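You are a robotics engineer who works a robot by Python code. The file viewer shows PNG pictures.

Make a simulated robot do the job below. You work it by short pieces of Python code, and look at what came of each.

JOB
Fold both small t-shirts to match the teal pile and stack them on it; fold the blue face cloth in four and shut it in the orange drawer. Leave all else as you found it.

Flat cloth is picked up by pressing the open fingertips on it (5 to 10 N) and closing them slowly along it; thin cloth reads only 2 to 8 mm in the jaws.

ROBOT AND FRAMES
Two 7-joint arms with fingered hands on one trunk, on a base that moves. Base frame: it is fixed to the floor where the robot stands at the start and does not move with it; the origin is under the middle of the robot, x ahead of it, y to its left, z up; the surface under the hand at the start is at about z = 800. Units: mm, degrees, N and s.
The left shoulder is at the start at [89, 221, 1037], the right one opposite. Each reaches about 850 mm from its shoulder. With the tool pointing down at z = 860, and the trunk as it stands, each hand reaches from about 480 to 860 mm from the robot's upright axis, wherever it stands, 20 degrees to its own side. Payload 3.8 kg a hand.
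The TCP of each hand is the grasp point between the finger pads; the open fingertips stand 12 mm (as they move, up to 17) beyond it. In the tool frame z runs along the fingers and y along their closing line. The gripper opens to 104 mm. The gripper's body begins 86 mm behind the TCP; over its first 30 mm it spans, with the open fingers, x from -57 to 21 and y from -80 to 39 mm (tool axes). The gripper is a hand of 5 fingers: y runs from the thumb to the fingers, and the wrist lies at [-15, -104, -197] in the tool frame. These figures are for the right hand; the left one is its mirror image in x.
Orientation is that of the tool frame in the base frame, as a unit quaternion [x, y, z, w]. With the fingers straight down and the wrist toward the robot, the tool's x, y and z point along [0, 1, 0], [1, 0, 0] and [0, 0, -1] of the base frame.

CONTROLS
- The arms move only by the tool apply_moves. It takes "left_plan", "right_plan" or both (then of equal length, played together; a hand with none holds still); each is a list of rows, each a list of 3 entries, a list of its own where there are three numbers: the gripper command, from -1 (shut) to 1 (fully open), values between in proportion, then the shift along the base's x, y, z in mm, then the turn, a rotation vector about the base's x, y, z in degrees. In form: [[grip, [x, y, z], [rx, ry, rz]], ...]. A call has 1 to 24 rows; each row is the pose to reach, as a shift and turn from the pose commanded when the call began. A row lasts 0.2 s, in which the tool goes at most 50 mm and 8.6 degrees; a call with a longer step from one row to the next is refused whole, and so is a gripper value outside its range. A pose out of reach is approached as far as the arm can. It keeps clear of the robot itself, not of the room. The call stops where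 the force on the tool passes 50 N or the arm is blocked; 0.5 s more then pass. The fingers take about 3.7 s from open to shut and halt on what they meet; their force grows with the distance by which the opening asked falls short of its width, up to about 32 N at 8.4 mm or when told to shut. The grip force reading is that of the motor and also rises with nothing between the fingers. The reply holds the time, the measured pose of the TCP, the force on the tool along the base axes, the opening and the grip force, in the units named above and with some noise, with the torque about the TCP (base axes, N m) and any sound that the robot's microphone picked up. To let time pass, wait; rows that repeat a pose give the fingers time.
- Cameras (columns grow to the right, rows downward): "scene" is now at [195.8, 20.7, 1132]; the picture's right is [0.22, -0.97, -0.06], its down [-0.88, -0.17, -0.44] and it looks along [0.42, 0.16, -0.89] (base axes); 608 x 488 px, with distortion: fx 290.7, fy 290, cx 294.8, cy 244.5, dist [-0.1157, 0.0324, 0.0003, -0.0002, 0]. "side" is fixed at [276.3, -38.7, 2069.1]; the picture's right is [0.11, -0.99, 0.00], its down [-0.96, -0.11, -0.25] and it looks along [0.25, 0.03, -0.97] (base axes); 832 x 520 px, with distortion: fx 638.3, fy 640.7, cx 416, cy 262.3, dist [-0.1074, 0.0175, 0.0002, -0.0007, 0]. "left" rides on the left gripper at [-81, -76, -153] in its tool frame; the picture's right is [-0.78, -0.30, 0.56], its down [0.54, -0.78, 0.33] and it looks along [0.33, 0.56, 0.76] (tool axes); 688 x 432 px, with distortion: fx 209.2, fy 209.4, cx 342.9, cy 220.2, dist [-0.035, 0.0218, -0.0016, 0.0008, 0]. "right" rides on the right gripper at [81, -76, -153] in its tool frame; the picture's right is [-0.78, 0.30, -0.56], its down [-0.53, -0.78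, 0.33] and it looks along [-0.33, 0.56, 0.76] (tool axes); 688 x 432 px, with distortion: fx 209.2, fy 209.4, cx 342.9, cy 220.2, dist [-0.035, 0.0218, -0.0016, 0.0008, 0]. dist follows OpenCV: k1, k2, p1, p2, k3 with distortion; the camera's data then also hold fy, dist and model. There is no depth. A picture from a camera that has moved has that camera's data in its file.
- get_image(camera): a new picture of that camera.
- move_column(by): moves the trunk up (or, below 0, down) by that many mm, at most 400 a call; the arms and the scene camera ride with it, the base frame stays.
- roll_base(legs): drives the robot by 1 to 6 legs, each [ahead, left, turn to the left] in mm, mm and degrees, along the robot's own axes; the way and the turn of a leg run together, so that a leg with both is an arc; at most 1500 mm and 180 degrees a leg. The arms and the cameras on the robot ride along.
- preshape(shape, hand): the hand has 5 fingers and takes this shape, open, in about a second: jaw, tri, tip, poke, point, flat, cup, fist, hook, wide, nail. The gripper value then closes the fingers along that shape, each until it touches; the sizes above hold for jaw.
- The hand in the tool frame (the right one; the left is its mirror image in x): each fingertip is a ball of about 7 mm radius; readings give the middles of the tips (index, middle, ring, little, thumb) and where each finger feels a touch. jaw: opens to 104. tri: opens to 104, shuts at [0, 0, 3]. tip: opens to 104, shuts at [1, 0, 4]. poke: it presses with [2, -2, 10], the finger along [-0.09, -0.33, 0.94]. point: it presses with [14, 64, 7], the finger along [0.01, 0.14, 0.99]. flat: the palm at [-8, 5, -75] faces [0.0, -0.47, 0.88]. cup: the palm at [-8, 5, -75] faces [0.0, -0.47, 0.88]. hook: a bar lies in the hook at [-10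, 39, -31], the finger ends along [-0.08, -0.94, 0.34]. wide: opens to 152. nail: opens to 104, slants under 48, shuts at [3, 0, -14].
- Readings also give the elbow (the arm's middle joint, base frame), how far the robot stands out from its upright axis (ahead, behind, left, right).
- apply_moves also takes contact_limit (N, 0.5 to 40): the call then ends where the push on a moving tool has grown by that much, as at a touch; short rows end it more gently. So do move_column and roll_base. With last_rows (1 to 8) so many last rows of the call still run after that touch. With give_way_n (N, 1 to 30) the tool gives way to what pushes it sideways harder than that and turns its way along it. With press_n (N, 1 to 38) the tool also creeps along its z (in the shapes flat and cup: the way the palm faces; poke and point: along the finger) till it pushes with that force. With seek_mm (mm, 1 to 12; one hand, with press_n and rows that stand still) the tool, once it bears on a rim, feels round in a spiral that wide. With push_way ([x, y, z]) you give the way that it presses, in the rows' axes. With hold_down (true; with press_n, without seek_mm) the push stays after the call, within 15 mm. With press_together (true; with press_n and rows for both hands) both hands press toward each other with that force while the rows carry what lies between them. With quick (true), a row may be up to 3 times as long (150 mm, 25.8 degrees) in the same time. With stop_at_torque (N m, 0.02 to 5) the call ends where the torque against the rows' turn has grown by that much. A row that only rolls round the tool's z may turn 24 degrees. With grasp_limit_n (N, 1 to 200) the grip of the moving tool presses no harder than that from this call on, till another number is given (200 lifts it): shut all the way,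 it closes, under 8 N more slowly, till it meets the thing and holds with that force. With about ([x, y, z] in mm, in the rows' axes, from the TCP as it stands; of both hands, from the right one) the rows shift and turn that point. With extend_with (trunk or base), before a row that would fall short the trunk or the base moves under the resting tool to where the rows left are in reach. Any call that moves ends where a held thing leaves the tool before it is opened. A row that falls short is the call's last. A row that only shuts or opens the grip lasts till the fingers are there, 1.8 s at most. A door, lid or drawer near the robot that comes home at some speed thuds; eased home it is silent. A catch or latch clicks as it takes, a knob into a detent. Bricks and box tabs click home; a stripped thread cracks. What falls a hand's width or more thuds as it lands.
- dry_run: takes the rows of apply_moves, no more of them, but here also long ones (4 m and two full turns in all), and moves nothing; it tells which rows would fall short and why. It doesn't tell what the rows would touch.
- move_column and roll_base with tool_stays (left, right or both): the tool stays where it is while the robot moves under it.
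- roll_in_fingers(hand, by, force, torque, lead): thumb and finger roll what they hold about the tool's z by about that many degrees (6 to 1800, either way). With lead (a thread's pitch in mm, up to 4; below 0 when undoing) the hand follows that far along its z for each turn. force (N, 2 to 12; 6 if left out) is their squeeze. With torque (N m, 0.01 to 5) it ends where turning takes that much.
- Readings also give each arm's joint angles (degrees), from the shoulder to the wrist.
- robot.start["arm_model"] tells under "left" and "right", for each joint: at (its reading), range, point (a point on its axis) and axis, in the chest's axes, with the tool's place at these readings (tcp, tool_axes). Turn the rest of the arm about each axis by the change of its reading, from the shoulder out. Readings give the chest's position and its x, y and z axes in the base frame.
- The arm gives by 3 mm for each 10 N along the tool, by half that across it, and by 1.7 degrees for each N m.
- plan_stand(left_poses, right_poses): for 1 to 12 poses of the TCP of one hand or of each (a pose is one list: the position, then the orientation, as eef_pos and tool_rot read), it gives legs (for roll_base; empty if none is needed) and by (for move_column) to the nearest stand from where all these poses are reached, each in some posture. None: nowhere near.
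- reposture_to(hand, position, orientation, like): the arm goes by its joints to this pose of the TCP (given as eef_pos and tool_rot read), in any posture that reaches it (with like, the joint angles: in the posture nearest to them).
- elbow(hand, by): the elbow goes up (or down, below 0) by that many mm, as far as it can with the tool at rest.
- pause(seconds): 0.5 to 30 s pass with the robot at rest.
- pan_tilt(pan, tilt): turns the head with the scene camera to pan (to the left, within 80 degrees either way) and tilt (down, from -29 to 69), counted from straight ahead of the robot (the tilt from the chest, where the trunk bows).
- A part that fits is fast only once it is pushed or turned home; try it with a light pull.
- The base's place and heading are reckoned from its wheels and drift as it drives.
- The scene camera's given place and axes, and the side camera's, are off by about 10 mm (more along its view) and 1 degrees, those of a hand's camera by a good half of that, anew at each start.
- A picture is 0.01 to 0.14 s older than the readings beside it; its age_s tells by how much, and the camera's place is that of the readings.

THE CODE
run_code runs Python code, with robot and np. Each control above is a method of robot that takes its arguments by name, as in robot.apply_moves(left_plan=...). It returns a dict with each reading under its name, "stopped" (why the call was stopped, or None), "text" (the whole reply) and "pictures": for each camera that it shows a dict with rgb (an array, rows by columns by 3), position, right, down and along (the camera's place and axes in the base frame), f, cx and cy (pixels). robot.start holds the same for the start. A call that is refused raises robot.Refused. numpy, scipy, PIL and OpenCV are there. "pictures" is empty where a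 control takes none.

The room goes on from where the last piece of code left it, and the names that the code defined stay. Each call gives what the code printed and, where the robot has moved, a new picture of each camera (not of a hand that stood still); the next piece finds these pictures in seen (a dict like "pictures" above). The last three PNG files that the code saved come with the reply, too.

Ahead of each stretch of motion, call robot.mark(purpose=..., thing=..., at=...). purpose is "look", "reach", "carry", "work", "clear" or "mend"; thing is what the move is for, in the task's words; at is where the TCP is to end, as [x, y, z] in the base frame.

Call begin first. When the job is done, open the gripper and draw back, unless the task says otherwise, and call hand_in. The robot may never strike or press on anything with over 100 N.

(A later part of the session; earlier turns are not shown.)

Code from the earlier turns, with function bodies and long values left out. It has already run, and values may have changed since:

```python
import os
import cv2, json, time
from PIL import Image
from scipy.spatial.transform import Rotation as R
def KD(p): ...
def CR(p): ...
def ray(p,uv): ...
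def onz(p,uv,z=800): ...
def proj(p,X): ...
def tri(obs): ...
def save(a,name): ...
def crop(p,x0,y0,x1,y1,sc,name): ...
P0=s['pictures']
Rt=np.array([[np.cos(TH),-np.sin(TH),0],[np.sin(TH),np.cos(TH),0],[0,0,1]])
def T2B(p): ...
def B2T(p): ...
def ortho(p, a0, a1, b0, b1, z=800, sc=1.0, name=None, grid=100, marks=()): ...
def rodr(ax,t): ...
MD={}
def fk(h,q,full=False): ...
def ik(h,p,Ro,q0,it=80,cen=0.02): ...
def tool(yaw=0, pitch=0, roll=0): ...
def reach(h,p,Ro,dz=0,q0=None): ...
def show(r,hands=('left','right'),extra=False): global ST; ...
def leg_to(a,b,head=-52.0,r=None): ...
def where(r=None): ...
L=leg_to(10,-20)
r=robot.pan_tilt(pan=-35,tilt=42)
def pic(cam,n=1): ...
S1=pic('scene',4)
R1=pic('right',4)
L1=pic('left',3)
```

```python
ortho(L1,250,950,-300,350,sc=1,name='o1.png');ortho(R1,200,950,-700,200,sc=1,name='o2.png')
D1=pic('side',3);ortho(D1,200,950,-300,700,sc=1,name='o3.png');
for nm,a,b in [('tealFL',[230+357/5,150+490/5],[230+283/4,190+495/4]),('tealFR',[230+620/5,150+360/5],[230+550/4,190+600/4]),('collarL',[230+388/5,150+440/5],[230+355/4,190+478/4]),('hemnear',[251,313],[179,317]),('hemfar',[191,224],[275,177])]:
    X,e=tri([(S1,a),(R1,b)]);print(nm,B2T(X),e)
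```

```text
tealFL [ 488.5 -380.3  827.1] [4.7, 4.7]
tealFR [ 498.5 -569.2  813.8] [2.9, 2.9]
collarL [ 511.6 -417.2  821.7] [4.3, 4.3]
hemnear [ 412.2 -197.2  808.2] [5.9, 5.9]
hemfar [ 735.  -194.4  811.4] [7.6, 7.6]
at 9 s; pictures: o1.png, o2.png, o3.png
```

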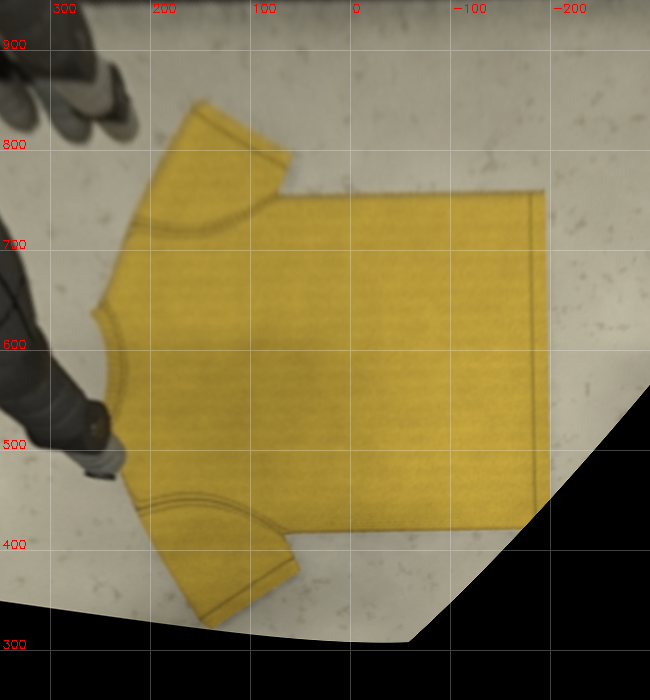

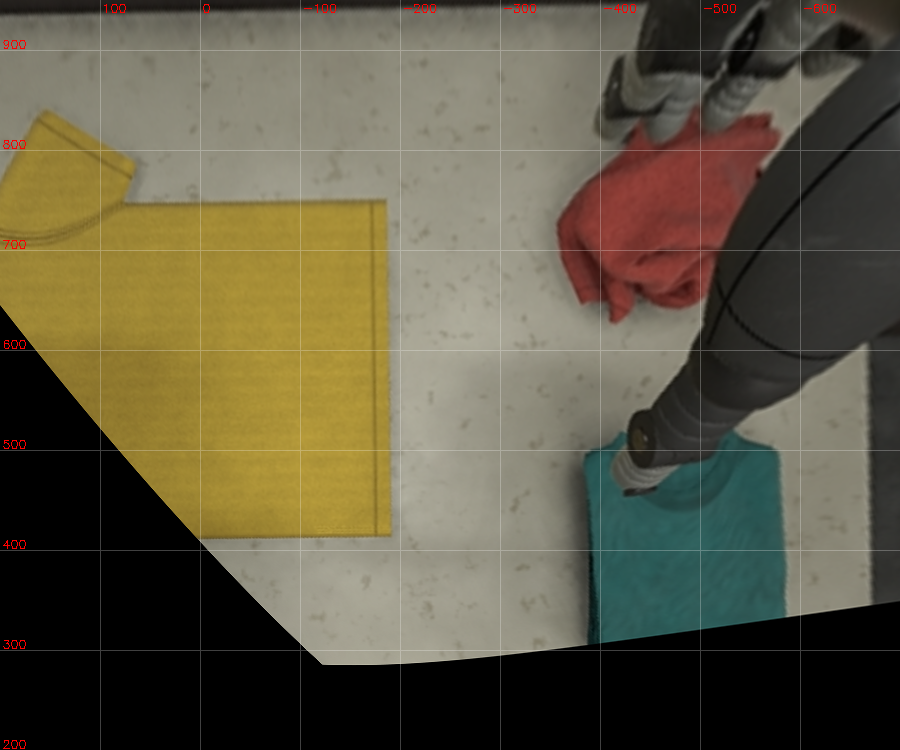

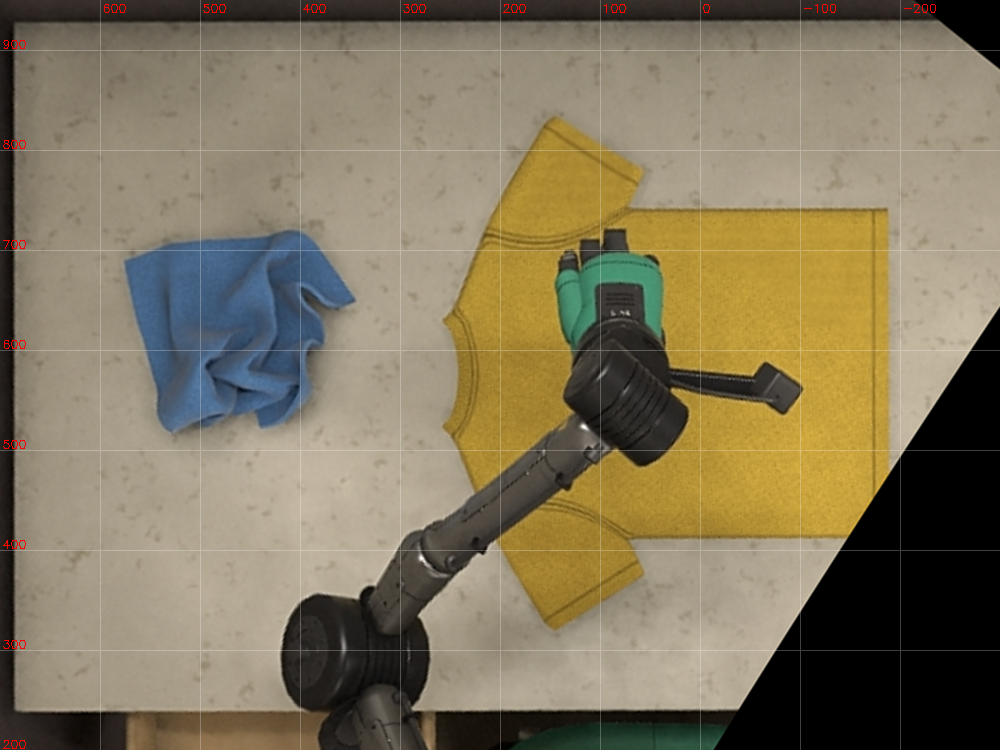

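```python
print(sorted(os.listdir('pics')))
f=sorted(os.listdir('pics'))[0]
im=Image.open('pics/'+f);print(im.info)
```

```text
['000_left.json', '000_left.png', '000_right.json', '000_right.png', '000_scene.json', '000_scene.png', '000_side.json', '000_side.png', '001_left.json', '001_left.png', '001_right.json', '001_right.png', '001_scene.json', '001_scene.png', '001_side.json', '001_side.png', '003_left.json', '003_left.png', '003_right.json', '003_right.png', '003_scene.json', '003_scene.png', '003_side.json', '003_side.png', '005_left.json', '005_left.png', '005_right.json', '005_right.png', '005_scene.json', '005_scene.png', '005_side.json', '005_side.png', '008_left.json', '008_left.png', '008_right.json', '008_right.png', '008_scene.json', '008_scene.png', '008_side.json', '008_side.png', '009_scene.json', '009_scene.png', '010_scene.json', '010_scene.png', '011_scene.json', '011_scene.png', '012_scene.json', '012_scene.png', '013_right.json', '013_right.png', '014_right.json', '014_right.png', '015_right.json', '015_right.png', '016_right.json', '016_right.png', '017_left.json', '017_left.png', '018_left.json', '018_left.png', '019_left.json', '019_left.png', '020_side.json', '020_side.png', '021_side.json', '021_side.png', '022_side.json', '022_side.png']
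Traceback (most recent call last):
  File "code9", line 4, in <module>
    im=Image.open('pics/'+f);print(im.info)
PIL.UnidentifiedImageError: cannot identify image file 'pics/000_left.json'
at 9 s; pictures: none, as the robot has not moved
```

```python
def loadpic(n,c):
    d=json.load(open('pics/%03d_%s.json'%(n,c)))
    for k in('position','right','down','along','dist'): d[k]=np.array(d[k],float)
    d['rgb']=np.array(Image.open('pics/%03d_%s.png'%(n,c)).convert('RGB'));return d
print(open('pics/003_scene.json').read())
for n in (0,1,3,5,8):
    for c in('scene','left','right'):
        d=loadpic(n,c);print(n,c,B2T(d['position']),np.round(B2T(d['along']),2).tolist())
```

```text
{"position": [159.7, -91.0, 1165.0], "right": [-0.8703, -0.4242, 0.2503], "down": [-0.4602, 0.5192, -0.7202], "along": [0.1755, -0.7419, -0.6471], "f": 290.7, "cx": 294.8, "cy": 244.5, "fy": 290.0, "dist": [-0.1157, 0.0324, 0.0003, -0.0002, 0], "model": "radial", "age_s": 0.032}
0 scene [ 104.2  167.  1132. ] [0.13, 0.43, -0.89]
0 left [ 234.1  370.6 1083.8] [0.08, 0.64, -0.76]
0 right [ 402.1  226.3 1101.7] [0.6, 0.23, -0.77]
1 scene [ 104.2  167.  1132. ] [0.13, 0.43, -0.89]
1 left [ 234.1  370.6 1083.8] [0.08, 0.64, -0.76]
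1 right [ 402.1  226.3 1101.7] [0.6, 0.23, -0.77]
3 scene [ 170.    69.8 1165. ] [0.69, -0.32, -0.65]
3 left [ 234.1  370.6 1083.8] [0.08, 0.64, -0.76]
3 right [ 402.1  226.3 1101.7] [0.6, 0.23, -0.77]
5 scene [ 120.5    6.4 1344.8] [0.77, -0.22, -0.6]
5 left [ 234.4  371.2 1232.3] [0.08, 0.64, -0.77]
5 right [ 403.   227.3 1250.5] [0.6, 0.23, -0.77]
8 scene [ 121.2  -77.2 1329.9] [0.55, -0.43, -0.72]
8 left [ 446.6   18.9 1233.7] [0.55, 0.33, -0.76]
8 right [ 433.8 -202.2 1252. ] [0.55, -0.34, -0.77]
at 9 s; pictures: none, as the robot has not moved
```

```python
from scipy.optimize import least_squares
CAL={c:np.zeros(6) for c in('scene','left','right','side')}
def corr(p,c,cal=None,st=None):
    x=(CAL[c] if cal is None else cal);q=dict(p);M=CR(p)
    U,_,V=np.linalg.svd(M);M=U@V
    pos=p['position']+x[:3]@M;M=R.from_rotvec(np.radians(x[3:])).as_matrix().T@M
    if st is not None:
        Z=R.from_euler('z',st[2],degrees=True).as_matrix();pos=Z@pos+[st[0],st[1],0];M=M@Z.T
    q['position']=pos;q['right'],q['down'],q['along']=M;return q
BOX=(245,925,-660,680)
def prep(p):
    o=ortho(p,*BOX,z=800,grid=0);f=o.astype(np.float32)
    g=f.mean(2);hsv=cv2.cvtColor(o,cv2.COLOR_RGB2HSV)
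    m=((hsv[...,1]<65)&(g>85))|((hsv[...,0]>18)&(hsv[...,0]<32)&(hsv[...,1]>120)&(g>60)&YEL)
    m=cv2.morphologyEx(m.astype(np.uint8),cv2.MORPH_CLOSE,np.ones((7,7)))
    l=np.log(g+5);hp=cv2.GaussianBlur(l,(0,0),1.8)-cv2.GaussianBlur(l,(0,0),7)
    return hp,cv2.erode(m,np.ones((11,11)))
YEL=True
def match(pa,pb,A=None,B=None,w=32,sr=28,step=40,thr=.62):
    (ha,ma),(hb,mb)=A or prep(pa),B or prep(pb);out=[]
    H,W=ha.shape
    for y in range(w+2,H-w-2,step):
        for x in range(w+2,W-w-2,step):
            if ma[y-w:y+w,x-w:x+w].mean()<.999 or mb[y-w:y+w,x-w:x+w].mean()<.9: continue
            y0,x0=max(0,y-w-sr),max(0,x-w-sr)
            c=cv2.matchTemplate(hb[y0:y+w+sr,x0:x+w+sr],ha[y-w:y+w,x-w:x+w],cv2.TM_CCOEFF_NORMED)
            j,i=np.unravel_index(c.argmax(),c.shape)
            if c[j,i]<thr or j in(0,c.shape[0]-1) or i in(0,c.shape[1]-1):continue
            c2=c.copy();c2[max(0,j-6):j+7,max(0,i-6):i+7]=-1
            if c2.max()>c[j,i]-.12:continue
            di=.5*(c[j,i-1]-c[j,i+1])/(c[j,i-1]-2*c[j,i]+c[j,i+1]);dj=.5*(c[j-1,i]-c[j+1,i])/(c[j-1,i]-2*c[j,i]+c[j+1,i])
            yb,xb=y0+j+dj+w,x0+i+di+w
            out.append(np.r_[proj(pa,T2B([BOX[1]-y,BOX[3]-x,800])),proj(pb,T2B([BOX[1]-yb,BOX[3]-xb,800]))])
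    return np.array(out).reshape(-1,4)
VW=[('side',P0['side'],0),('side',D1,0),('scene',P0['scene'],0),('left',P0['left'],0),('right',P0['right'],0),('scene',loadpic(3,'scene'),0),
    ('scene',loadpic(5,'scene'),0),('left',loadpic(5,'left'),0),('right',loadpic(5,'right'),0),('scene',S1,1),('left',L1,1),('right',R1,1)]
PR=[prep(v[1]) for v in VW];MT=[]
for i in range(len(VW)):
    for j in range(max(i+1,2),len(VW)):
        m=match(VW[i][1],VW[j][1],PR[i],PR[j])
        if len(m)>3: MT.append((i,j,m))
print([(i,j,len(m)) for i,j,m in MT])
CN=['scene','left','right','side']
def solve(z0p=(800,5),extra=None):
    ns=max(v[2] for v in VW)
    def res(x,ret=False):
        cal={c:x[6*k:6*k+6] for k,c in enumerate(CN)};z=x[24];st=np.r_[np.zeros(3),x[25:25+3*ns]].reshape(-1,3);vv=x[25+3*ns:].reshape(-1,6)
        V=[corr(p,c,cal[c]+(vv[k] if c!='side' else 0),None if c=='side' else st[q]) for k,(c,p,q) in enumerate(VW)]
        e=[(onz(V[i],m[:,:2],z)-onz(V[j],m[:,2:],z))[:,:2].ravel()/1.5 for i,j,m in MT]
        if ret:return e
        e=np.concatenate(e);e=np.sign(e)*np.sqrt(np.log1p(e*e))
        pr=[cal[c]/(np.array([6,6,10,.6,.6,.6])*(1 if c in('scene','side') else .55)) for c in CN]+[[(z-z0p[0])/z0p[1]],(st[1:]/[8,8,.6]).ravel(),(vv/[1.5,1.5,1.5,.15,.15,.15]).ravel()]
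        if extra: pr.append(extra(cal,z,st))
        return np.concatenate([e]+pr)
    x0=np.zeros(25+3*ns+6*len(VW));x0[24]=800
    for k,c in enumerate(CN):x0[6*k:6*k+6]=CAL[c]
    so=least_squares(res,x0,max_nfev=25,x_scale='jac');x=so.x
    for k,c in enumerate(CN):CAL[c]=x[6*k:6*k+6];print(c,np.round(CAL[c],2).tolist())
    print('z',x[24],'stands',np.round(x[25:25+3*ns],2).tolist(),'med err',np.median(np.abs(np.concatenate(res(x,True))))*1.5)
    return x
t0=time.time();X=solve();print(time.time()-t0)
```

```text
[(0, 2, 49), (0, 3, 30), (0, 4, 51), (0, 5, 46), (0, 6, 70), (0, 7, 45), (0, 8, 74), (0, 9, 54), (0, 10, 61), (0, 11, 41), (1, 2, 51), (1, 3, 28), (1, 4, 53), (1, 5, 56), (1, 6, 81), (1, 7, 42), (1, 8, 72), (1, 9, 58), (1, 10, 64), (1, 11, 42), (2, 3, 25), (2, 4, 55), (2, 5, 20), (2, 6, 36), (2, 7, 39), (2, 8, 69), (2, 9, 7), (2, 10, 16), (3, 4, 29), (3, 6, 4), (3, 7, 43), (3, 8, 40), (3, 10, 15), (4, 5, 28), (4, 6, 49), (4, 7, 42), (4, 8, 86), (4, 9, 21), (4, 10, 38), (4, 11, 13), (5, 6, 68), (5, 8, 32), (5, 9, 91), (5, 10, 66), (5, 11, 61), (6, 7, 18), (6, 8, 69), (6, 9, 88), (6, 10, 71), (6, 11, 42), (7, 8, 69), (7, 10, 19), (8, 9, 33), (8, 10, 48), (8, 11, 19), (9, 10, 115), (9, 11, 117), (10, 11, 88)]
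scene [-6.68, 2.07, -13.61, 0.24, -0.32, -0.42]
left [-0.44, 4.25, -2.54, -0.08, 0.21, 0.49]
right [-1.14, 4.11, 0.56, 0.32, -0.16, 0.32]
side [3.87, 8.17, -6.62, 0.16, -0.29, -0.33]
z 809.3301654536913 stands [0.02, 0.65, -0.06] med err 0.37931455924700686
6.937388896942139
at 9 s; pictures: none, as the robot has not moved
```

```python
S1c=corr(S1,'scene')
ortho(S1c,200,1000,-720,350,z=809,sc=1,name='o1.png');
ortho(S1c,250,560,-620,-320,z=833,sc=3,name='o2.png',grid=50);
def chest(r=None):
    r=r or ST;return np.array(r['chest position']),np.array(r['chest axes']).T
# chest in robot-local axes
def local_chest(r=None):
    r=r or ST;c,A=chest(r);x,y,h=r['robot x, y, heading'];Z=R.from_euler('z',h,degrees=True).as_matrix()
    return Z.T@(c-[x,y,0]),Z.T@A
LC=local_chest();print(LC)
def reachL(h,p,Ro,q0=None,lc=None):
    c,A=lc or LC
    return ik(h,A.T@(np.array(p)-c),A.T@Ro,ST[h+'_joint angles'] if q0 is None else q0)
for y in(-100,-220):
 for yaw,pit,rol in ((0,0,0),(0,20,0),(0,40,0),(0,-20,0),(0,-35,0),(45,0,0),(90,0,0),(90,0,25),(90,0,-25)):
    out=[]
    for x in range(150,901,50):
        q,e1,e2=reachL('right',[x,y,820],tool(yaw,pit,rol))
        out.append('%d'%x if e1<2 and e2<1 else '...')
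    print(y,yaw,pit,rol,np.round(tool(yaw,pit,rol)[:,2],1),' '.join(out))
```

```text
(array([  -6.4,    2.7, 1208. ]), array([[ 1. ,  0. ,  0.1],
       [-0. ,  1. , -0. ],
       [-0.1,  0. ,  1. ]]))
-100 0 0 0 [ 0.  0. -1.] ... ... ... 300 350 400 450 500 550 600 650 700 ... ... ... ...
-100 0 20 0 [ 0.3  0.  -0.9] 150 200 250 300 350 400 450 500 550 600 650 700 750 ... ... ...
-100 0 40 0 [ 0.6  0.  -0.8] 150 200 250 300 350 400 450 500 550 600 650 700 750 ... ... ...
-100 0 -20 0 [-0.3  0.  -0.9] ... ... 250 300 350 400 450 500 550 600 650 ... ... ... ... ...
-100 0 -35 0 [-0.6  0.  -0.8] ... 200 250 300 350 400 450 500 550 600 ... ... ... ... ... ...
-100 45 0 0 [ 0.  0. -1.] ... ... ... 300 350 400 450 500 550 600 650 ... ... ... ... ...
-100 90 0 0 [ 0.  0. -1.] ... 200 250 300 350 400 450 500 550 600 ... ... ... ... ... ...
-100 90 0 25 [-0.4  0.  -0.9] 150 200 250 300 350 400 450 500 ... ... ... ... ... ... ... ...
-100 90 0 -25 [ 0.4 -0.  -0.9] ... ... 250 300 350 400 450 500 550 600 650 ... ... ... ... ...
-220 0 0 0 [ 0.  0. -1.] ... ... ... 300 350 400 450 500 550 600 650 700 ... ... ... ...
-220 0 20 0 [ 0.3  0.  -0.9] ... ... ... 300 350 400 450 500 550 600 650 700 750 ... ... ...
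-220 0 40 0 [ 0.6  0.  -0.8] 150 200 250 300 350 400 450 500 550 600 650 700 750 ... ... ...
-220 0 -20 0 [-0.3  0.  -0.9] ... ... 250 300 350 400 450 500 550 600 650 ... ... ... ... ...
-220 0 -35 0 [-0.6  0.  -0.8] ... 200 250 300 350 400 450 500 550 600 ... ... ... ... ... ...
-220 45 0 0 [ 0.  0. -1.] ... ... 250 300 350 400 450 500 550 600 650 ... ... ... ... ...
-220 90 0 0 [ 0.  0. -1.] 150 200 250 300 350 400 450 500 550 600 ... ... ... ... ... ...
-220 90 0 25 [-0.4  0.  -0.9] 150 200 250 300 350 400 450 500 ... ... ... ... ... ... ... ...
-220 90 0 -25 [ 0.4 -0.  -0.9] ... ... 250 300 350 400 450 500 550 600 650 ... ... ... ... ...
at 9 s; pictures: o1.png, o2.png
```

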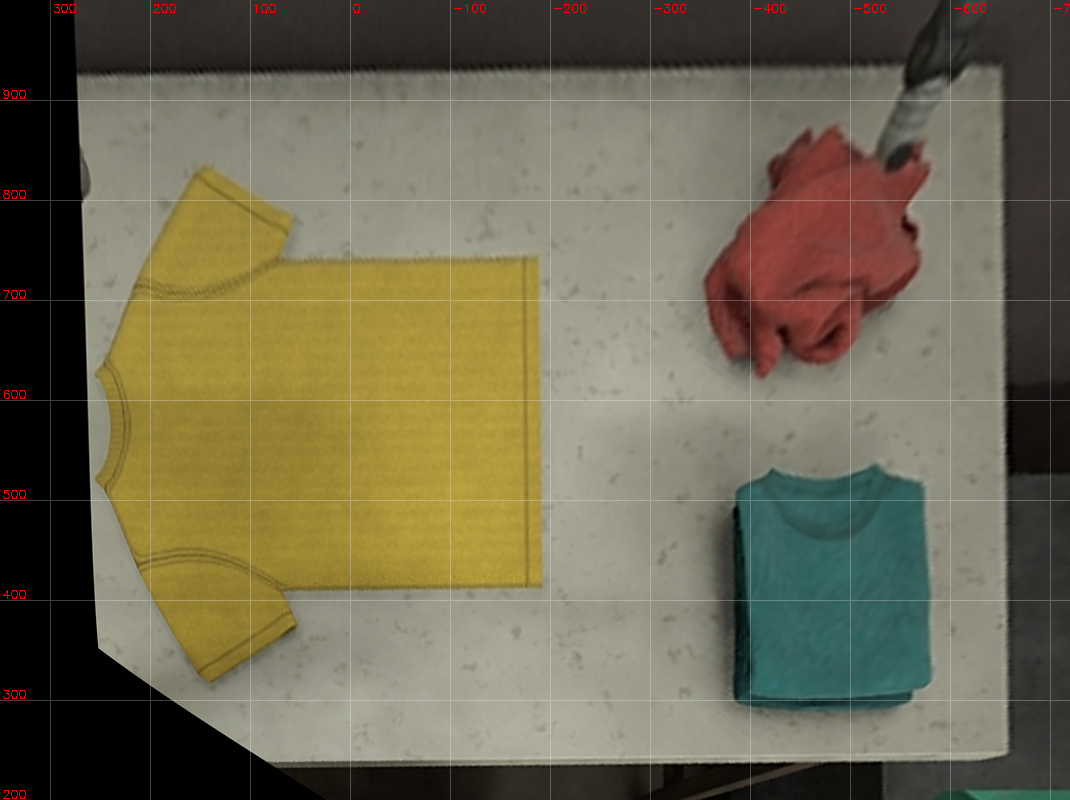

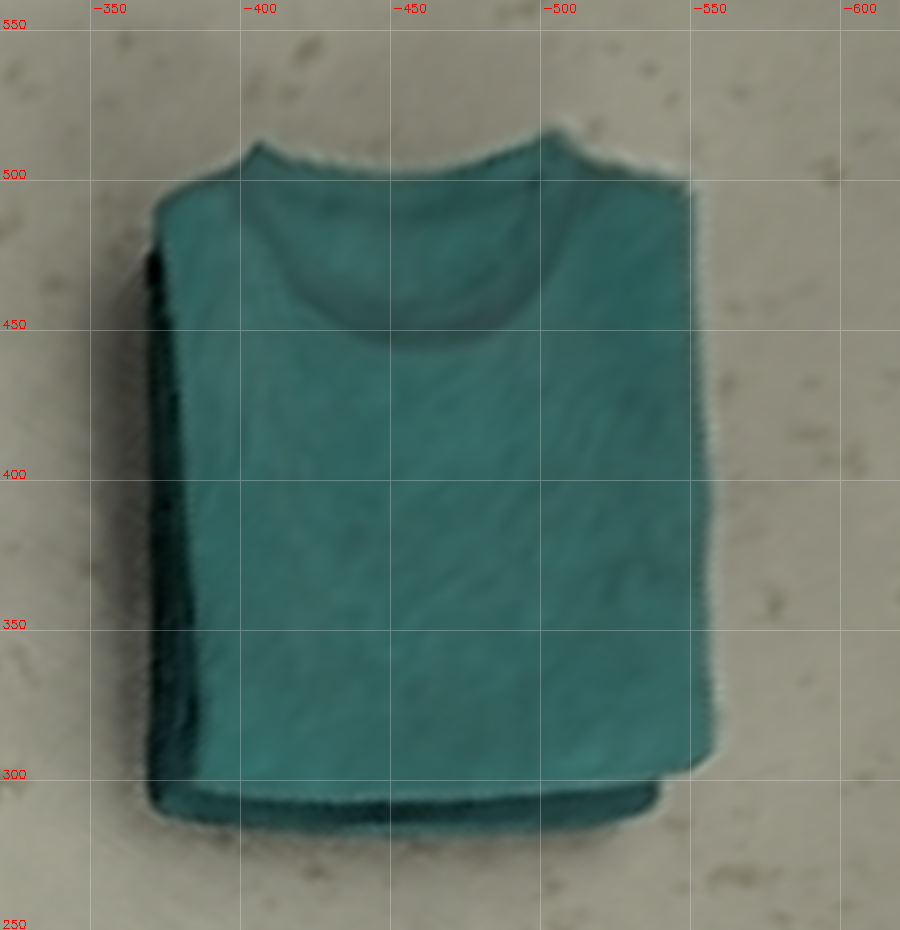

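```python
from scipy.interpolate import PchipInterpolator
from scipy.spatial.transform import Slerp
GAP={'left':104.,'right':104.}
def g_of(gap): return float(np.clip(gap/52-1,-1,1))
def cur(h,r=None):
    r=r or ST;return B2T(r[h+'_eef_pos']),Rt.T@R.from_quat(r[h+'_tool_rot']).as_matrix()
def build(way,v=40,w=7.5,n=None,start=None,ease=True):
    """way: hand -> list of (pos, Ro or None, gap or None), table axes, the same count for both hands. Gives hand -> list of poses."""
    Ws={}
    for h,L in way.items():
        p,Ro=(start or {}).get(h) or cur(h);g=GAP[h];W=[(p,Ro,g)]
        for it in L:
            p=np.array(it[0],float) if it[0] is not None else p
            Ro=it[1] if len(it)>1 and it[1] is not None else Ro
            g=it[2] if len(it)>2 and it[2] is not None else g
            W.append((p,Ro,g))
        Ws[h]=W
    m=len(W);dur=np.full(m-1,.3)
    for W in Ws.values():
        for i in range(m-1):
            dur[i]=max(dur[i],np.linalg.norm(W[i+1][0]-W[i][0])/v,np.degrees(R.from_matrix(W[i+1][1]@W[i][1].T).magnitude())/w)
    T=np.r_[0,np.cumsum(dur)];N=n or int(np.ceil(T[-1]*(1.15 if ease else 1)))
    while True:
        u=np.arange(1,N+1)/N
        if ease and N>3:
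            vv=np.minimum(1,np.minimum(np.arange(N)+1,N-np.arange(N))/2.2);u=np.cumsum(vv)/vv.sum()
        tt=np.clip(u*T[-1],0,T[-1]);out={};ok=True
        for h,W in Ws.items():
            P=PchipInterpolator(T,[x[0] for x in W])(tt);Q=Slerp(T,R.from_matrix([x[1] for x in W]))(tt).as_matrix();G=np.interp(tt,T,[x[2] for x in W])
            out[h]=list(zip(P,Q,G));PP=np.r_[[W[0][0]],P];QQ=np.r_[[W[0][1]],Q]
            if np.linalg.norm(np.diff(PP,axis=0),axis=1).max()>48 or np.degrees((R.from_matrix(QQ[1:])*R.from_matrix(QQ[:-1]).inv()).magnitude()).max()>8.3: ok=False
        if ok:return out
        N+=1
def torows(poses,base):
    return [[g_of(g),T2B(p-base[0]).tolist(),T2B(np.degrees(R.from_matrix(Q@base[1].T).as_rotvec())).tolist()] for p,Q,g in poses]
def run(tr,quiet=False,**kw):
    global ST
    N=len(next(iter(tr.values())));k=int(np.ceil(N/24));cut=np.linspace(0,N,k+1).round().astype(int)
    base={h:cur(h) for h in tr}
    for i in range(k):
        r=robot.apply_moves(**{h+'_plan':torows(tr[h][cut[i]:cut[i+1]],base[h]) for h in tr},**kw);ST=r
        for h in tr: base[h]=tr[h][cut[i+1]-1][:2];GAP[h]=tr[h][cut[i+1]-1][2]
        if r['stopped']:break
    if not quiet or r['stopped']:show(r,hands=tuple(tr))
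    return r
def go(v=40,w=7.5,n=None,ease=True,left=None,right=None,**kw):
    way={h:L for h,L in(('left',left),('right',right)) if L}
    return run(build(way,v,w,n,ease=ease),**kw)
def dry(tr):
    N=len(next(iter(tr.values())));idx=np.unique(np.linspace(0,N-1,min(N,24)).round().astype(int))
    r=robot.dry_run(**{h+'_plan':torows([tr[h][i] for i in idx],cur(h)) for h in tr});print(r['text']);return r
def sim(tr,stand=None,q0=None,lc=None,verbose=True):
    st=where() if stand is None else np.array(stand,float);Z=R.from_euler('z',st[2],degrees=True).as_matrix();res={}
    lc=lc or local_chest()
    for h in tr:
        q=(q0 or {}).get(h,ST[h+'_joint angles']);E=[];el=[];mg=[]
        for p,Q,g in tr[h]:
            q,e1,e2=reachL(h,Z.T@(p-[st[0],st[1],0]),Z.T@Q,q,lc);E.append(max(e1,e2*3))
            el.append((lc[1]@fk(h,q,True)[2][3]+lc[0])[2]);mg.append(np.minimum(q-MD[h]['rng'][:,0],MD[h]['rng'][:,1]-q).min())
        res[h]=q
        if verbose:print(h,'bad',[(i,round(e)) for i,e in enumerate(E) if e>2],'of',len(E),'elbow min',round(min(el)),'margin',round(min(mg)),'q',q.round())
    return res
def mark(pu,th,p): robot.mark(purpose=pu,thing=th,at=[round(float(x),1) for x in T2B(p)])
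wayA=dict(left=[([348,117,880],tool(-56),34),([348,117,826],),([400,110,900],tool(-65)),([489,110,950],tool(-80)),([580,110,900],tool(-90,0,-10)),([630,110,835],tool(-95,0,-20))],
          right=[([424,-155,880],tool(90),34),([424,-155,826],),([450,-140,860],),([489,-140,880],),([530,-140,860],tool(90,0,10)),([554,-140,835],tool(90,0,20))])
print(tool(-95,0,-20)[:,2],tool(90,0,20)[:,2])
for a in(10,60,100): sim(build(wayA),[a,-25,0])
wayB=dict(left=[([803,120,880],tool(-80),34),([803,120,826],),([750,110,900],),([663,110,950],),([580,110,900],),([523,110,835],tool(-70,0,25))],
          right=[([730,-153,880],tool(90),34),([730,-153,826],),([700,-140,860],),([663,-140,880],),([630,-140,860],),([596,-140,835],tool(90,0,-25))])
for a in(100,140,180): sim(build(wayB),[a,-25,0])
```

```text
[-0.3  0.  -0.9] [-0.3  0.  -0.9]
left bad [(24, 15), (25, 46), (26, 62)] of 27 elbow min 1106 margin 1 q [ 74.   8. -56.  17.  90. -92. -85.]
right bad [] of 27 elbow min 1071 margin 14 q [ 72.   7. -57.  16.  95. -91. -81.]
left bad [(5, 7), (6, 13), (7, 18), (8, 21), (9, 22), (10, 21), (11, 18), (12, 13), (13, 4), (25, 10), (26, 25)] of 27 elbow min 1077 margin 0 q [ 73.   8. -55.  17.  90. -94. -85.]
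right bad [] of 27 elbow min 1069 margin 9 q [ 62.  27. -63.  56. 102. -85. -64.]
left bad [(3, 8), (4, 17), (5, 24), (6, 31), (7, 36), (8, 39), (9, 40), (10, 39), (11, 36), (12, 30), (13, 22), (14, 10)] of 27 elbow min 1084 margin 0 q [ 70.  13. -62.  27.  99. -93. -81.]
right bad [] of 27 elbow min 1061 margin 1 q [ 57.  35. -62.  72. 102. -82. -58.]
left bad [(11, 20), (12, 36), (13, 49), (14, 58), (15, 55), (16, 28)] of 28 elbow min 1072 margin 0 q [ 34.  62. -60. 124.  38. -43. -13.]
right bad [(14, 12), (15, 11), (17, 9), (18, 16), (19, 23), (20, 29), (21, 34), (22, 38), (23, 47), (24, 60), (25, 72), (26, 82), (27, 87)] of 28 elbow min 1120 margin 0 q [  73.    3.  -19.    2.   66.  -85. -118.]
left bad [(13, 16), (14, 25), (15, 21), (16, 2), (17, 17), (18, 32), (19, 48), (20, 63), (21, 78), (22, 89), (23, 103), (24, 120), (25, 134), (26, 146), (27, 151)] of 28 elbow min 1095 margin 0 q [  68.    6.  -34.    2.   80.  -90. -103.]
right bad [] of 28 elbow min 1061 margin 4 q [ 40.  56. -58. 112.  71. -43. -56.]
left bad [] of 28 elbow min 1079 margin 0 q [ 24.  70. -60. 138.  23. -42.  -0.]
right bad [(0, 7)] of 28 elbow min 1067 margin 0 q [ 38.  62. -61. 120.  66. -39. -49.]
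at 9 s; pictures: none, as the robot has not moved
```

```python
wayA=dict(left=[([348,117,880],tool(-56),34),([348,117,826],),([400,110,900],tool(-62)),([489,110,950],tool(-70)),([580,110,900],tool(-75,0,-3)),([630,110,835],tool(-80,0,-8))],
          right=[([424,-155,880],tool(90),34),([424,-155,826],),([450,-140,860],),([489,-140,880],),([530,-140,860],tool(90,0,10)),([554,-140,835],tool(90,0,20))])
tr=build(wayA);sim(tr);dry(tr);
```

```text
left bad [(26, 11)] of 27 elbow min 1093 margin 0 q [ 73.   9. -48.  17.  86. -78. -81.]
right bad [] of 27 elbow min 1070 margin 9 q [ 74.   5. -56.  11.  93. -91. -84.]
left hand would fall short: row 24 (row 24: the arm is stretched; short by 11.0 mm and 1.0 degrees; the last pose is in reach with the trunk moved by -150.0 mm; with extend_with the robot looks for a place from which the rows are in reach)
left fingertips at the last pose, as now bent (base frame): [[431.0, -468.0, 833.0], [442.0, -480.0, 830.0], [455.0, -492.0, 831.0], [470.0, -501.0, 848.0], [514.0, -385.0, 833.0]]
right fingertips at the last pose, as now bent (base frame): [[272.0, -482.0, 834.0], [282.0, -493.0, 828.0], [293.0, -507.0, 826.0], [304.0, -524.0, 838.0], [183.0, -558.0, 833.0]]
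at 9 s; pictures: scene, side
```

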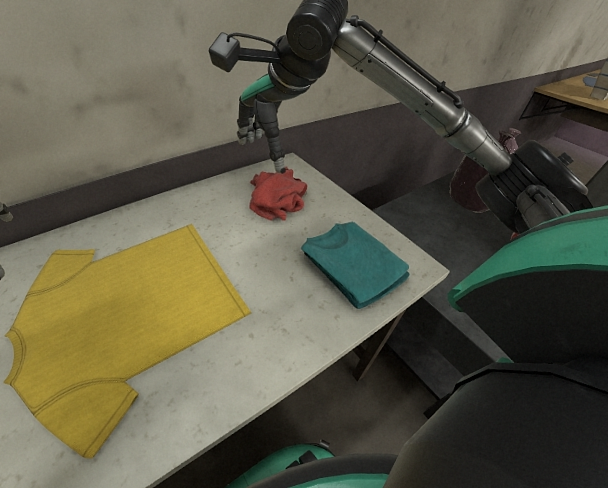

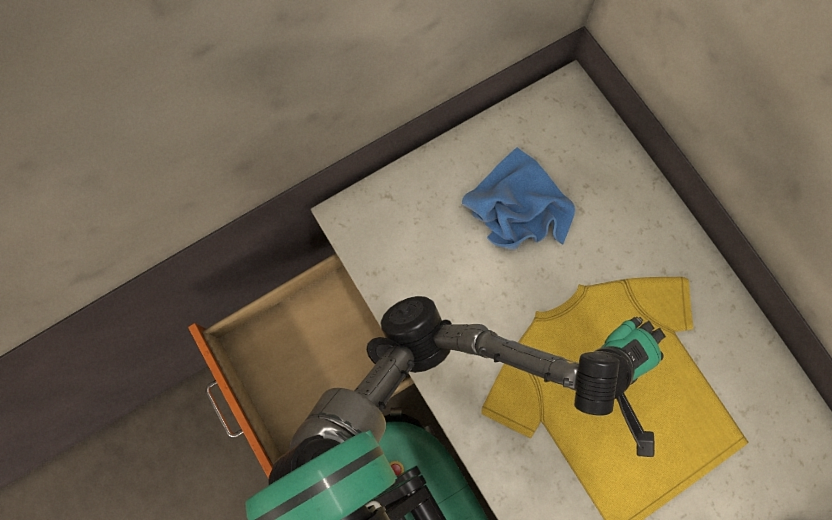

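```python
mark('reach','yellow t-shirt',[348,117,840])
r=robot.roll_base(legs=[leg_to(45,-25,head=-52.3)]);ST=r;print(where())
r=robot.pan_tilt(pan=0,tilt=52);ST=r
tr=build(dict(left=[([370,117,900],tool(-54),34),([348,117,840],tool(-56))],right=[([430,-165,900],tool(88),34),([424,-155,840],tool(90))]))
sim(tr);r=run(tr)
print(r['left_fingertips'],r['right_fingertips'])
```

```text
[ 47.8 -21.8  -0.5]
left bad [] of 16 elbow min 1135 margin 2 q [ 34.  78. -66. 138.  49. -39.  10.]
right bad [] of 16 elbow min 1084 margin 18 q [ 46.  59. -62. 111.  91. -58. -52.]
t 15.3 stopped None
left T [348.1 116.8 839.8] y [0.55, -0.83, -0.0] z [0.0, 0.0, -1.0] F [-1.4 -0.5  0.3] gap 33.3 gf 0.0 q [-1.3, 67.8, -28.2, 138.1, 50.9, -48.9, -2.2] elb [  94.8  464.1 1079.9]
right T [ 423.9 -154.6  839.7] y [0.01, 1.0, -0.0] z [-0.0, -0.0, -1.0] F [-0.3  1.1 -1. ] gap 31.1 gf 0.0 q [37.0, 55.7, -51.3, 111.5, 86.8, -63.7, -51.8] elb [ 189.1 -472.5 1059.9]
  | left joints allow a turn about the tool's z of: [210.0, -20.0]
  | right joints allow a turn about the tool's z of: [160.0, -160.0]
[[-5.4, 23.6, 4.3], [10.7, 24.2, 3.6], [26.8, 24.4, -0.8], [42.7, 27.2, -11.8], [-0.7, -24.9, 3.7]] [[6.6, 23.1, 4.2], [-11.1, 24.2, 3.6], [-27.8, 25.4, -0.1], [-41.6, 27.0, -12.5], [-0.3, -25.2, 2.8]]
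at 15 s; pictures: scene, right, left, side
```

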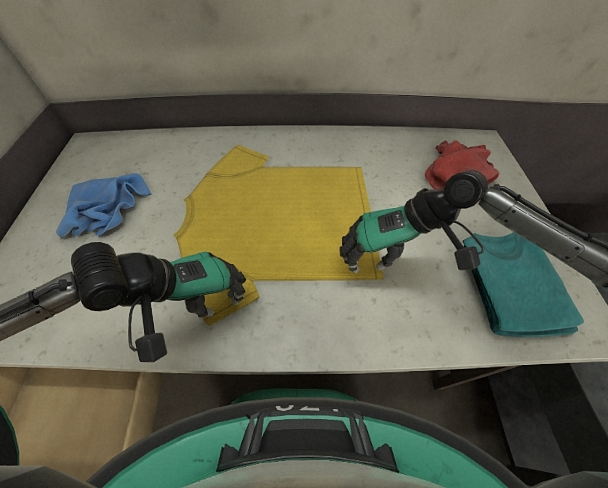

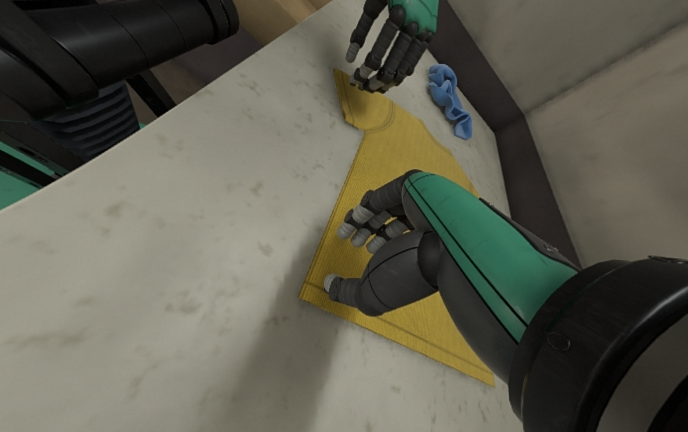

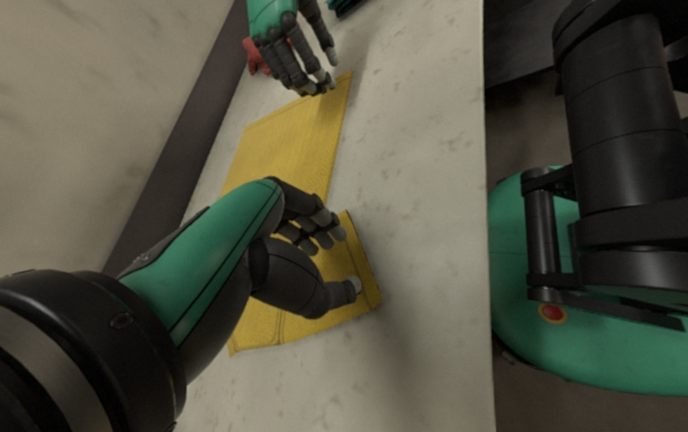

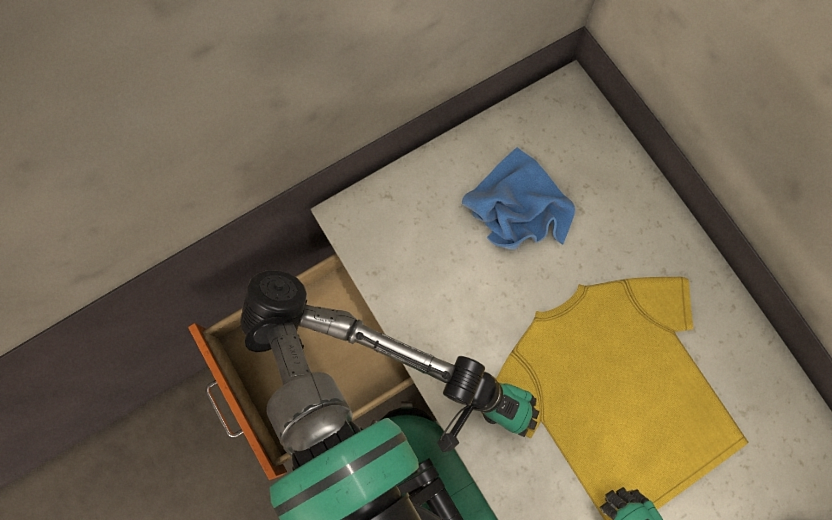

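```python
def addviews(lst):
    for v in lst:
        VW.append(v);PR.append(prep(v[1]));j=len(VW)-1
        for i in range(j):
            if i in (0,3,4,5):continue
            m=match(VW[i][1],v[1],PR[i],PR[j])
            if len(m)>3:MT.append((i,j,m))
S2=pic('scene',3);L2=pic('left',2);R2=pic('right',2)
addviews([('scene',S2,2),('left',L2,2),('right',R2,2)])
X=solve()
def tips(h,r=None):
    p,Ro=cur(h,r);return p+np.array((r or ST)[h+'_fingertips'])@Ro.T
def overlay(p,c,pts,box,sc,name):
    q=corr(p,c);x0,y0,x1,y1=box;a=cv2.resize(p['rgb'][y0:y1,x0:x1],None,fx=sc,fy=sc,interpolation=cv2.INTER_CUBIC)
    for u in proj(q,T2B(np.array(pts).reshape(-1,3))): cv2.circle(a,(int((u[0]-x0+.5)*sc),int((u[1]-y0+.5)*sc)),3,(255,0,255),-1)
    if name:save(a,name)
    return a
TP=np.r_[tips('left'),tips('right')]
overlay(S2,'scene',TP,(170,220,420,335),5,'c1.png')
save(np.vstack([overlay(L2,'left',TP,(270,170,420,330),4,None),overlay(R2,'right',TP,(270,170,420,330),4,None)]),'c2.png')
for nm,ob in [('hem',[(corr(S2,'scene'),[383,279]),(corr(R2,'right'),[298,297]),(corr(L2,'left'),[353,70])]),('sleeve',[(corr(S2,'scene'),[210,326]),(corr(R2,'right'),[333,67]),(corr(L2,'left'),[381,306])])]:
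    Xp,e=tri(ob);print(nm,B2T(Xp),e,[B2T(onz(p,u,X[24])) for p,u in ob])
```

```text
scene [-6.1, 0.56, -12.08, 0.22, -0.26, -0.36]
left [-0.22, 0.52, -0.69, -0.03, 0.32, 0.47]
right [2.23, 2.82, 4.1, 0.17, -0.06, 0.33]
side [4.78, 3.76, -11.76, 0.11, -0.21, -0.26]
z 805.5963277137065 stands [0.64, 0.61, -0.07, 0.13, 0.77, -0.06] med err 0.38427632677559137
hem [ 414.9 -192.8  805.2] [0.4, 1.6, 1.2] [array([ 415.2, -192.8,  805.6]), array([ 413.1, -193.3,  805.6]), array([ 416. , -192.5,  805.6])]
sleeve [318.  143.7 807.5] [5.0, 1.7, 5.0] [array([318.4, 139.2, 805.6]), array([315.9, 148.4, 805.6]), array([320.7, 148.7, 805.6])]
at 15 s; pictures: c1.png, c2.png
```

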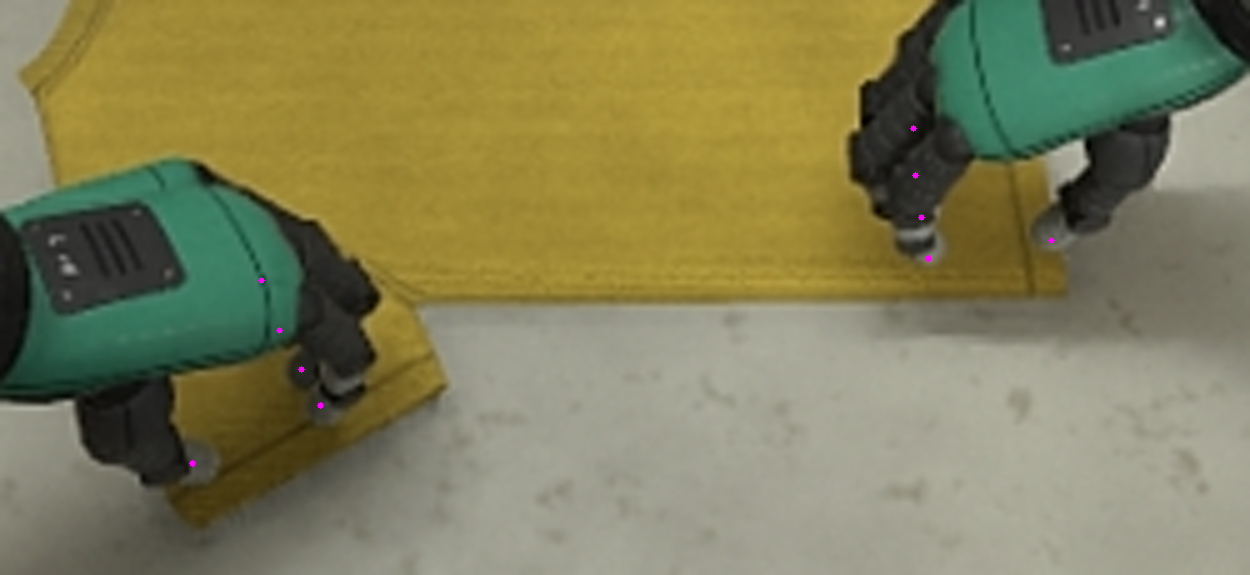

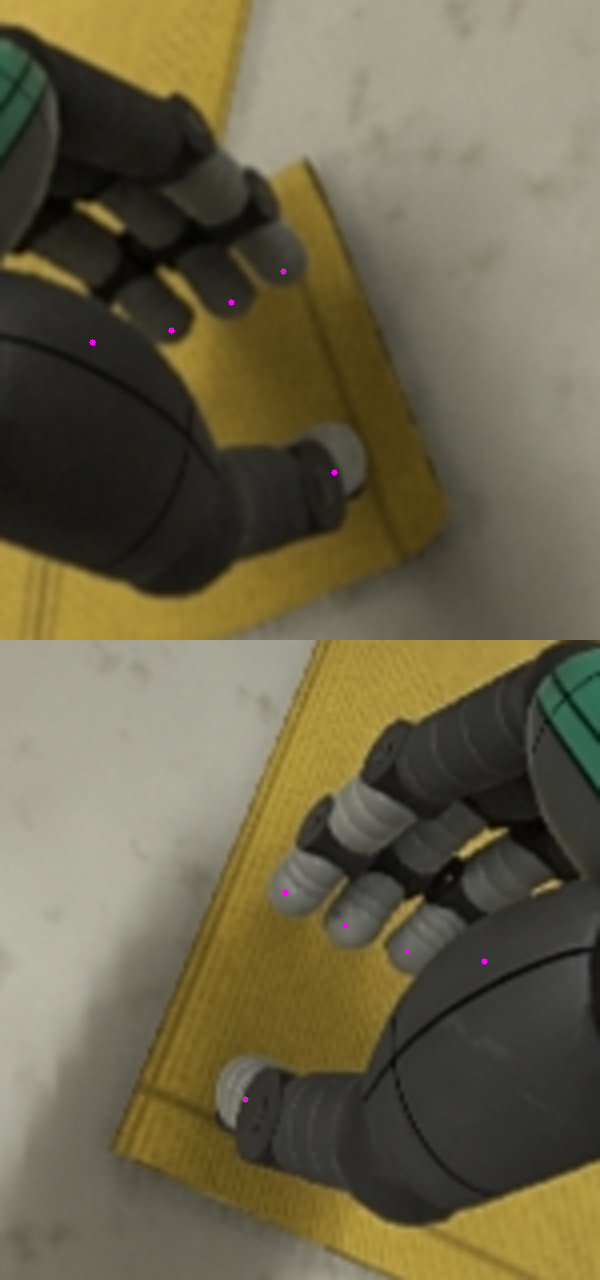

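```python
def hold(hands,n,gap=None,dz=0,sh=None,**kw):
    tr={}
    for h in hands:
        p,Ro=cur(h);g0=GAP[h];g1=g0 if gap is None else (gap[h] if isinstance(gap,dict) else gap)
        d=np.array((sh or {}).get(h,[0,0,0]),float)+[0,0,dz]
        tr[h]=[(p+d*(i+1)/n,Ro,g0+(g1-g0)*(i+1)/n) for i in range(n)]
    return tr
def cat(a,b): return {h:a[h]+b[h] for h in a}
def ext(tr,n): return {h:tr[h]+[tr[h][-1]]*n for h in tr}
B=('left','right')
mark('reach','yellow t-shirt',[348,117,817])
t0=time.time()
r=run(ext(hold(B,2,dz=-12,sh={'right':[1,-1,0]}),5),press_n=7);print(time.time()-t0)
print(tips('left'),tips('right'))
```

```text
t 17.2 stopped None
left T [347.2 116.7 812.6] y [0.56, -0.83, 0.0] z [0.0, -0.0, -1.0] F [-1.   0.5  6.9] gap 33.6 gf 0.1 q [-2.3, 65.2, -30.9, 134.5, 48.0, -46.4, -4.3] elb [  89.7  457.8 1066.9]
right T [ 425.5 -155.1  811.2] y [0.01, 1.0, -0.0] z [0.0, -0.0, -1.0] F [-0.5  0.3  8.8] gap 37.0 gf 0.7 q [35.2, 53.9, -52.5, 107.9, 85.4, -61.4, -54.9] elb [ 187.7 -466.3 1050.1]
  | left_mean force: [-0.87, 0.67, 2.08]
  | right_mean force: [0.3, 0.54, 3.35]
  | left joints allow a turn about the tool's z of: [220.0, -120.0]
  | right joints allow a turn about the tool's z of: [170.0, -150.0]
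25.890755891799927
[[354.9  93.7 809.4]
 [369.6 102.5 809.1]
 [383.1 111.3 813.5]
 [397.8 117.8 824.5]
 [332.8 137.  808.9]] [[ 419.5 -132.7  808.3]
 [ 436.6 -130.8  808.4]
 [ 453.5 -129.8  811.4]
 [ 467.2 -128.3  823.9]
 [ 425.5 -181.3  809.1]]
at 18 s; pictures: scene, right, left, side
```

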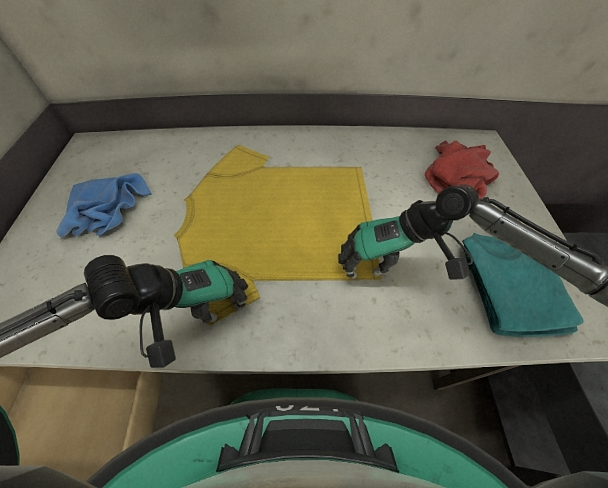

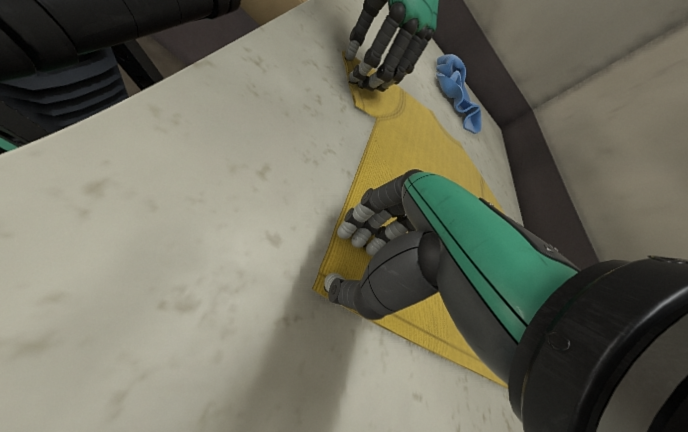

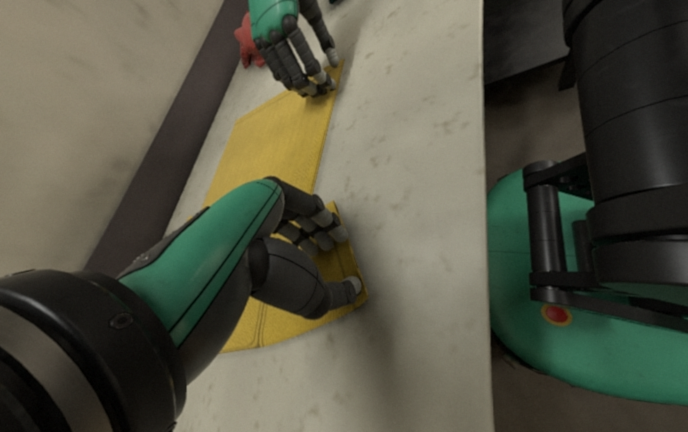

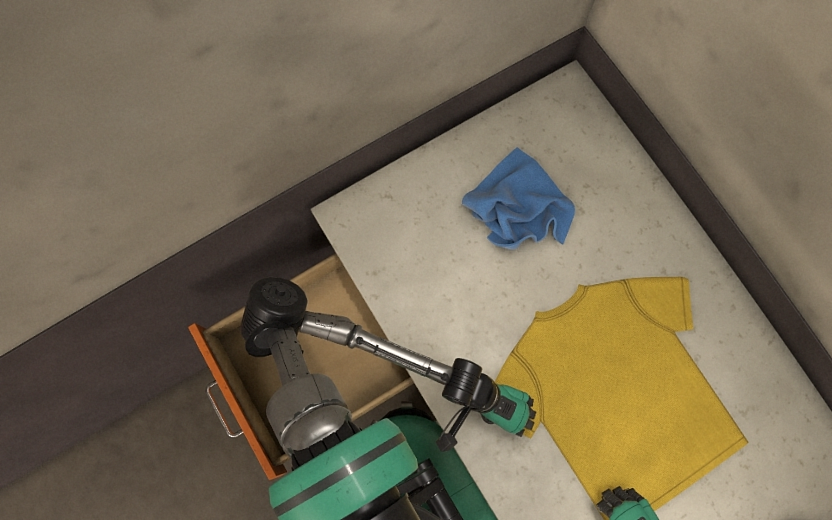

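```python
mark('work','yellow t-shirt',[356,105,812])
t0=time.time()
sh={h:cur(h)[1][:,1]*14 for h in B}
r=run(ext(hold(B,7,gap=0,sh=sh),3),press_n=7);print(time.time()-t0)
def hz(name='c1.png',src=None):
    a=[cv2.resize((src or {}).get(h,None)['rgb'][130:370,230:470] if src else pic(h)['rgb'][130:370,230:470],None,fx=2.6,fy=2.6,interpolation=cv2.INTER_CUBIC) for h in B];save(np.hstack(a),name)
hz()
```

```text
t 21.1 stopped None
left T [356.9 105.6 812.8] y [0.56, -0.83, 0.01] z [0.01, -0.0, -1.0] F [-0.3  0.6  8.3] gap 4.8 gf 32.3 q [0.6, 61.3, -32.5, 133.2, 47.0, -49.3, -4.6] elb [  95.4  447.1 1050.1]
right T [ 426.1 -141.7  810.3] y [0.01, 1.0, 0.0] z [0.0, 0.0, -1.0] F [ 0.8 -1.3  8.2] gap 6.7 gf 32.1 q [35.6, 52.1, -53.2, 107.9, 83.7, -61.4, -53.1] elb [ 192.7 -460.1 1044.9]
  | left_mean force: [-0.28, 0.74, 8.16]
  | right_mean force: [0.07, -0.51, 7.92]
  | left joints allow a turn about the tool's z of: [210.0, -120.0]
  | right joints allow a turn about the tool's z of: [160.0, -150.0]
93.86821842193604
at 21 s; pictures: scene, right, left, side, c1.png
```

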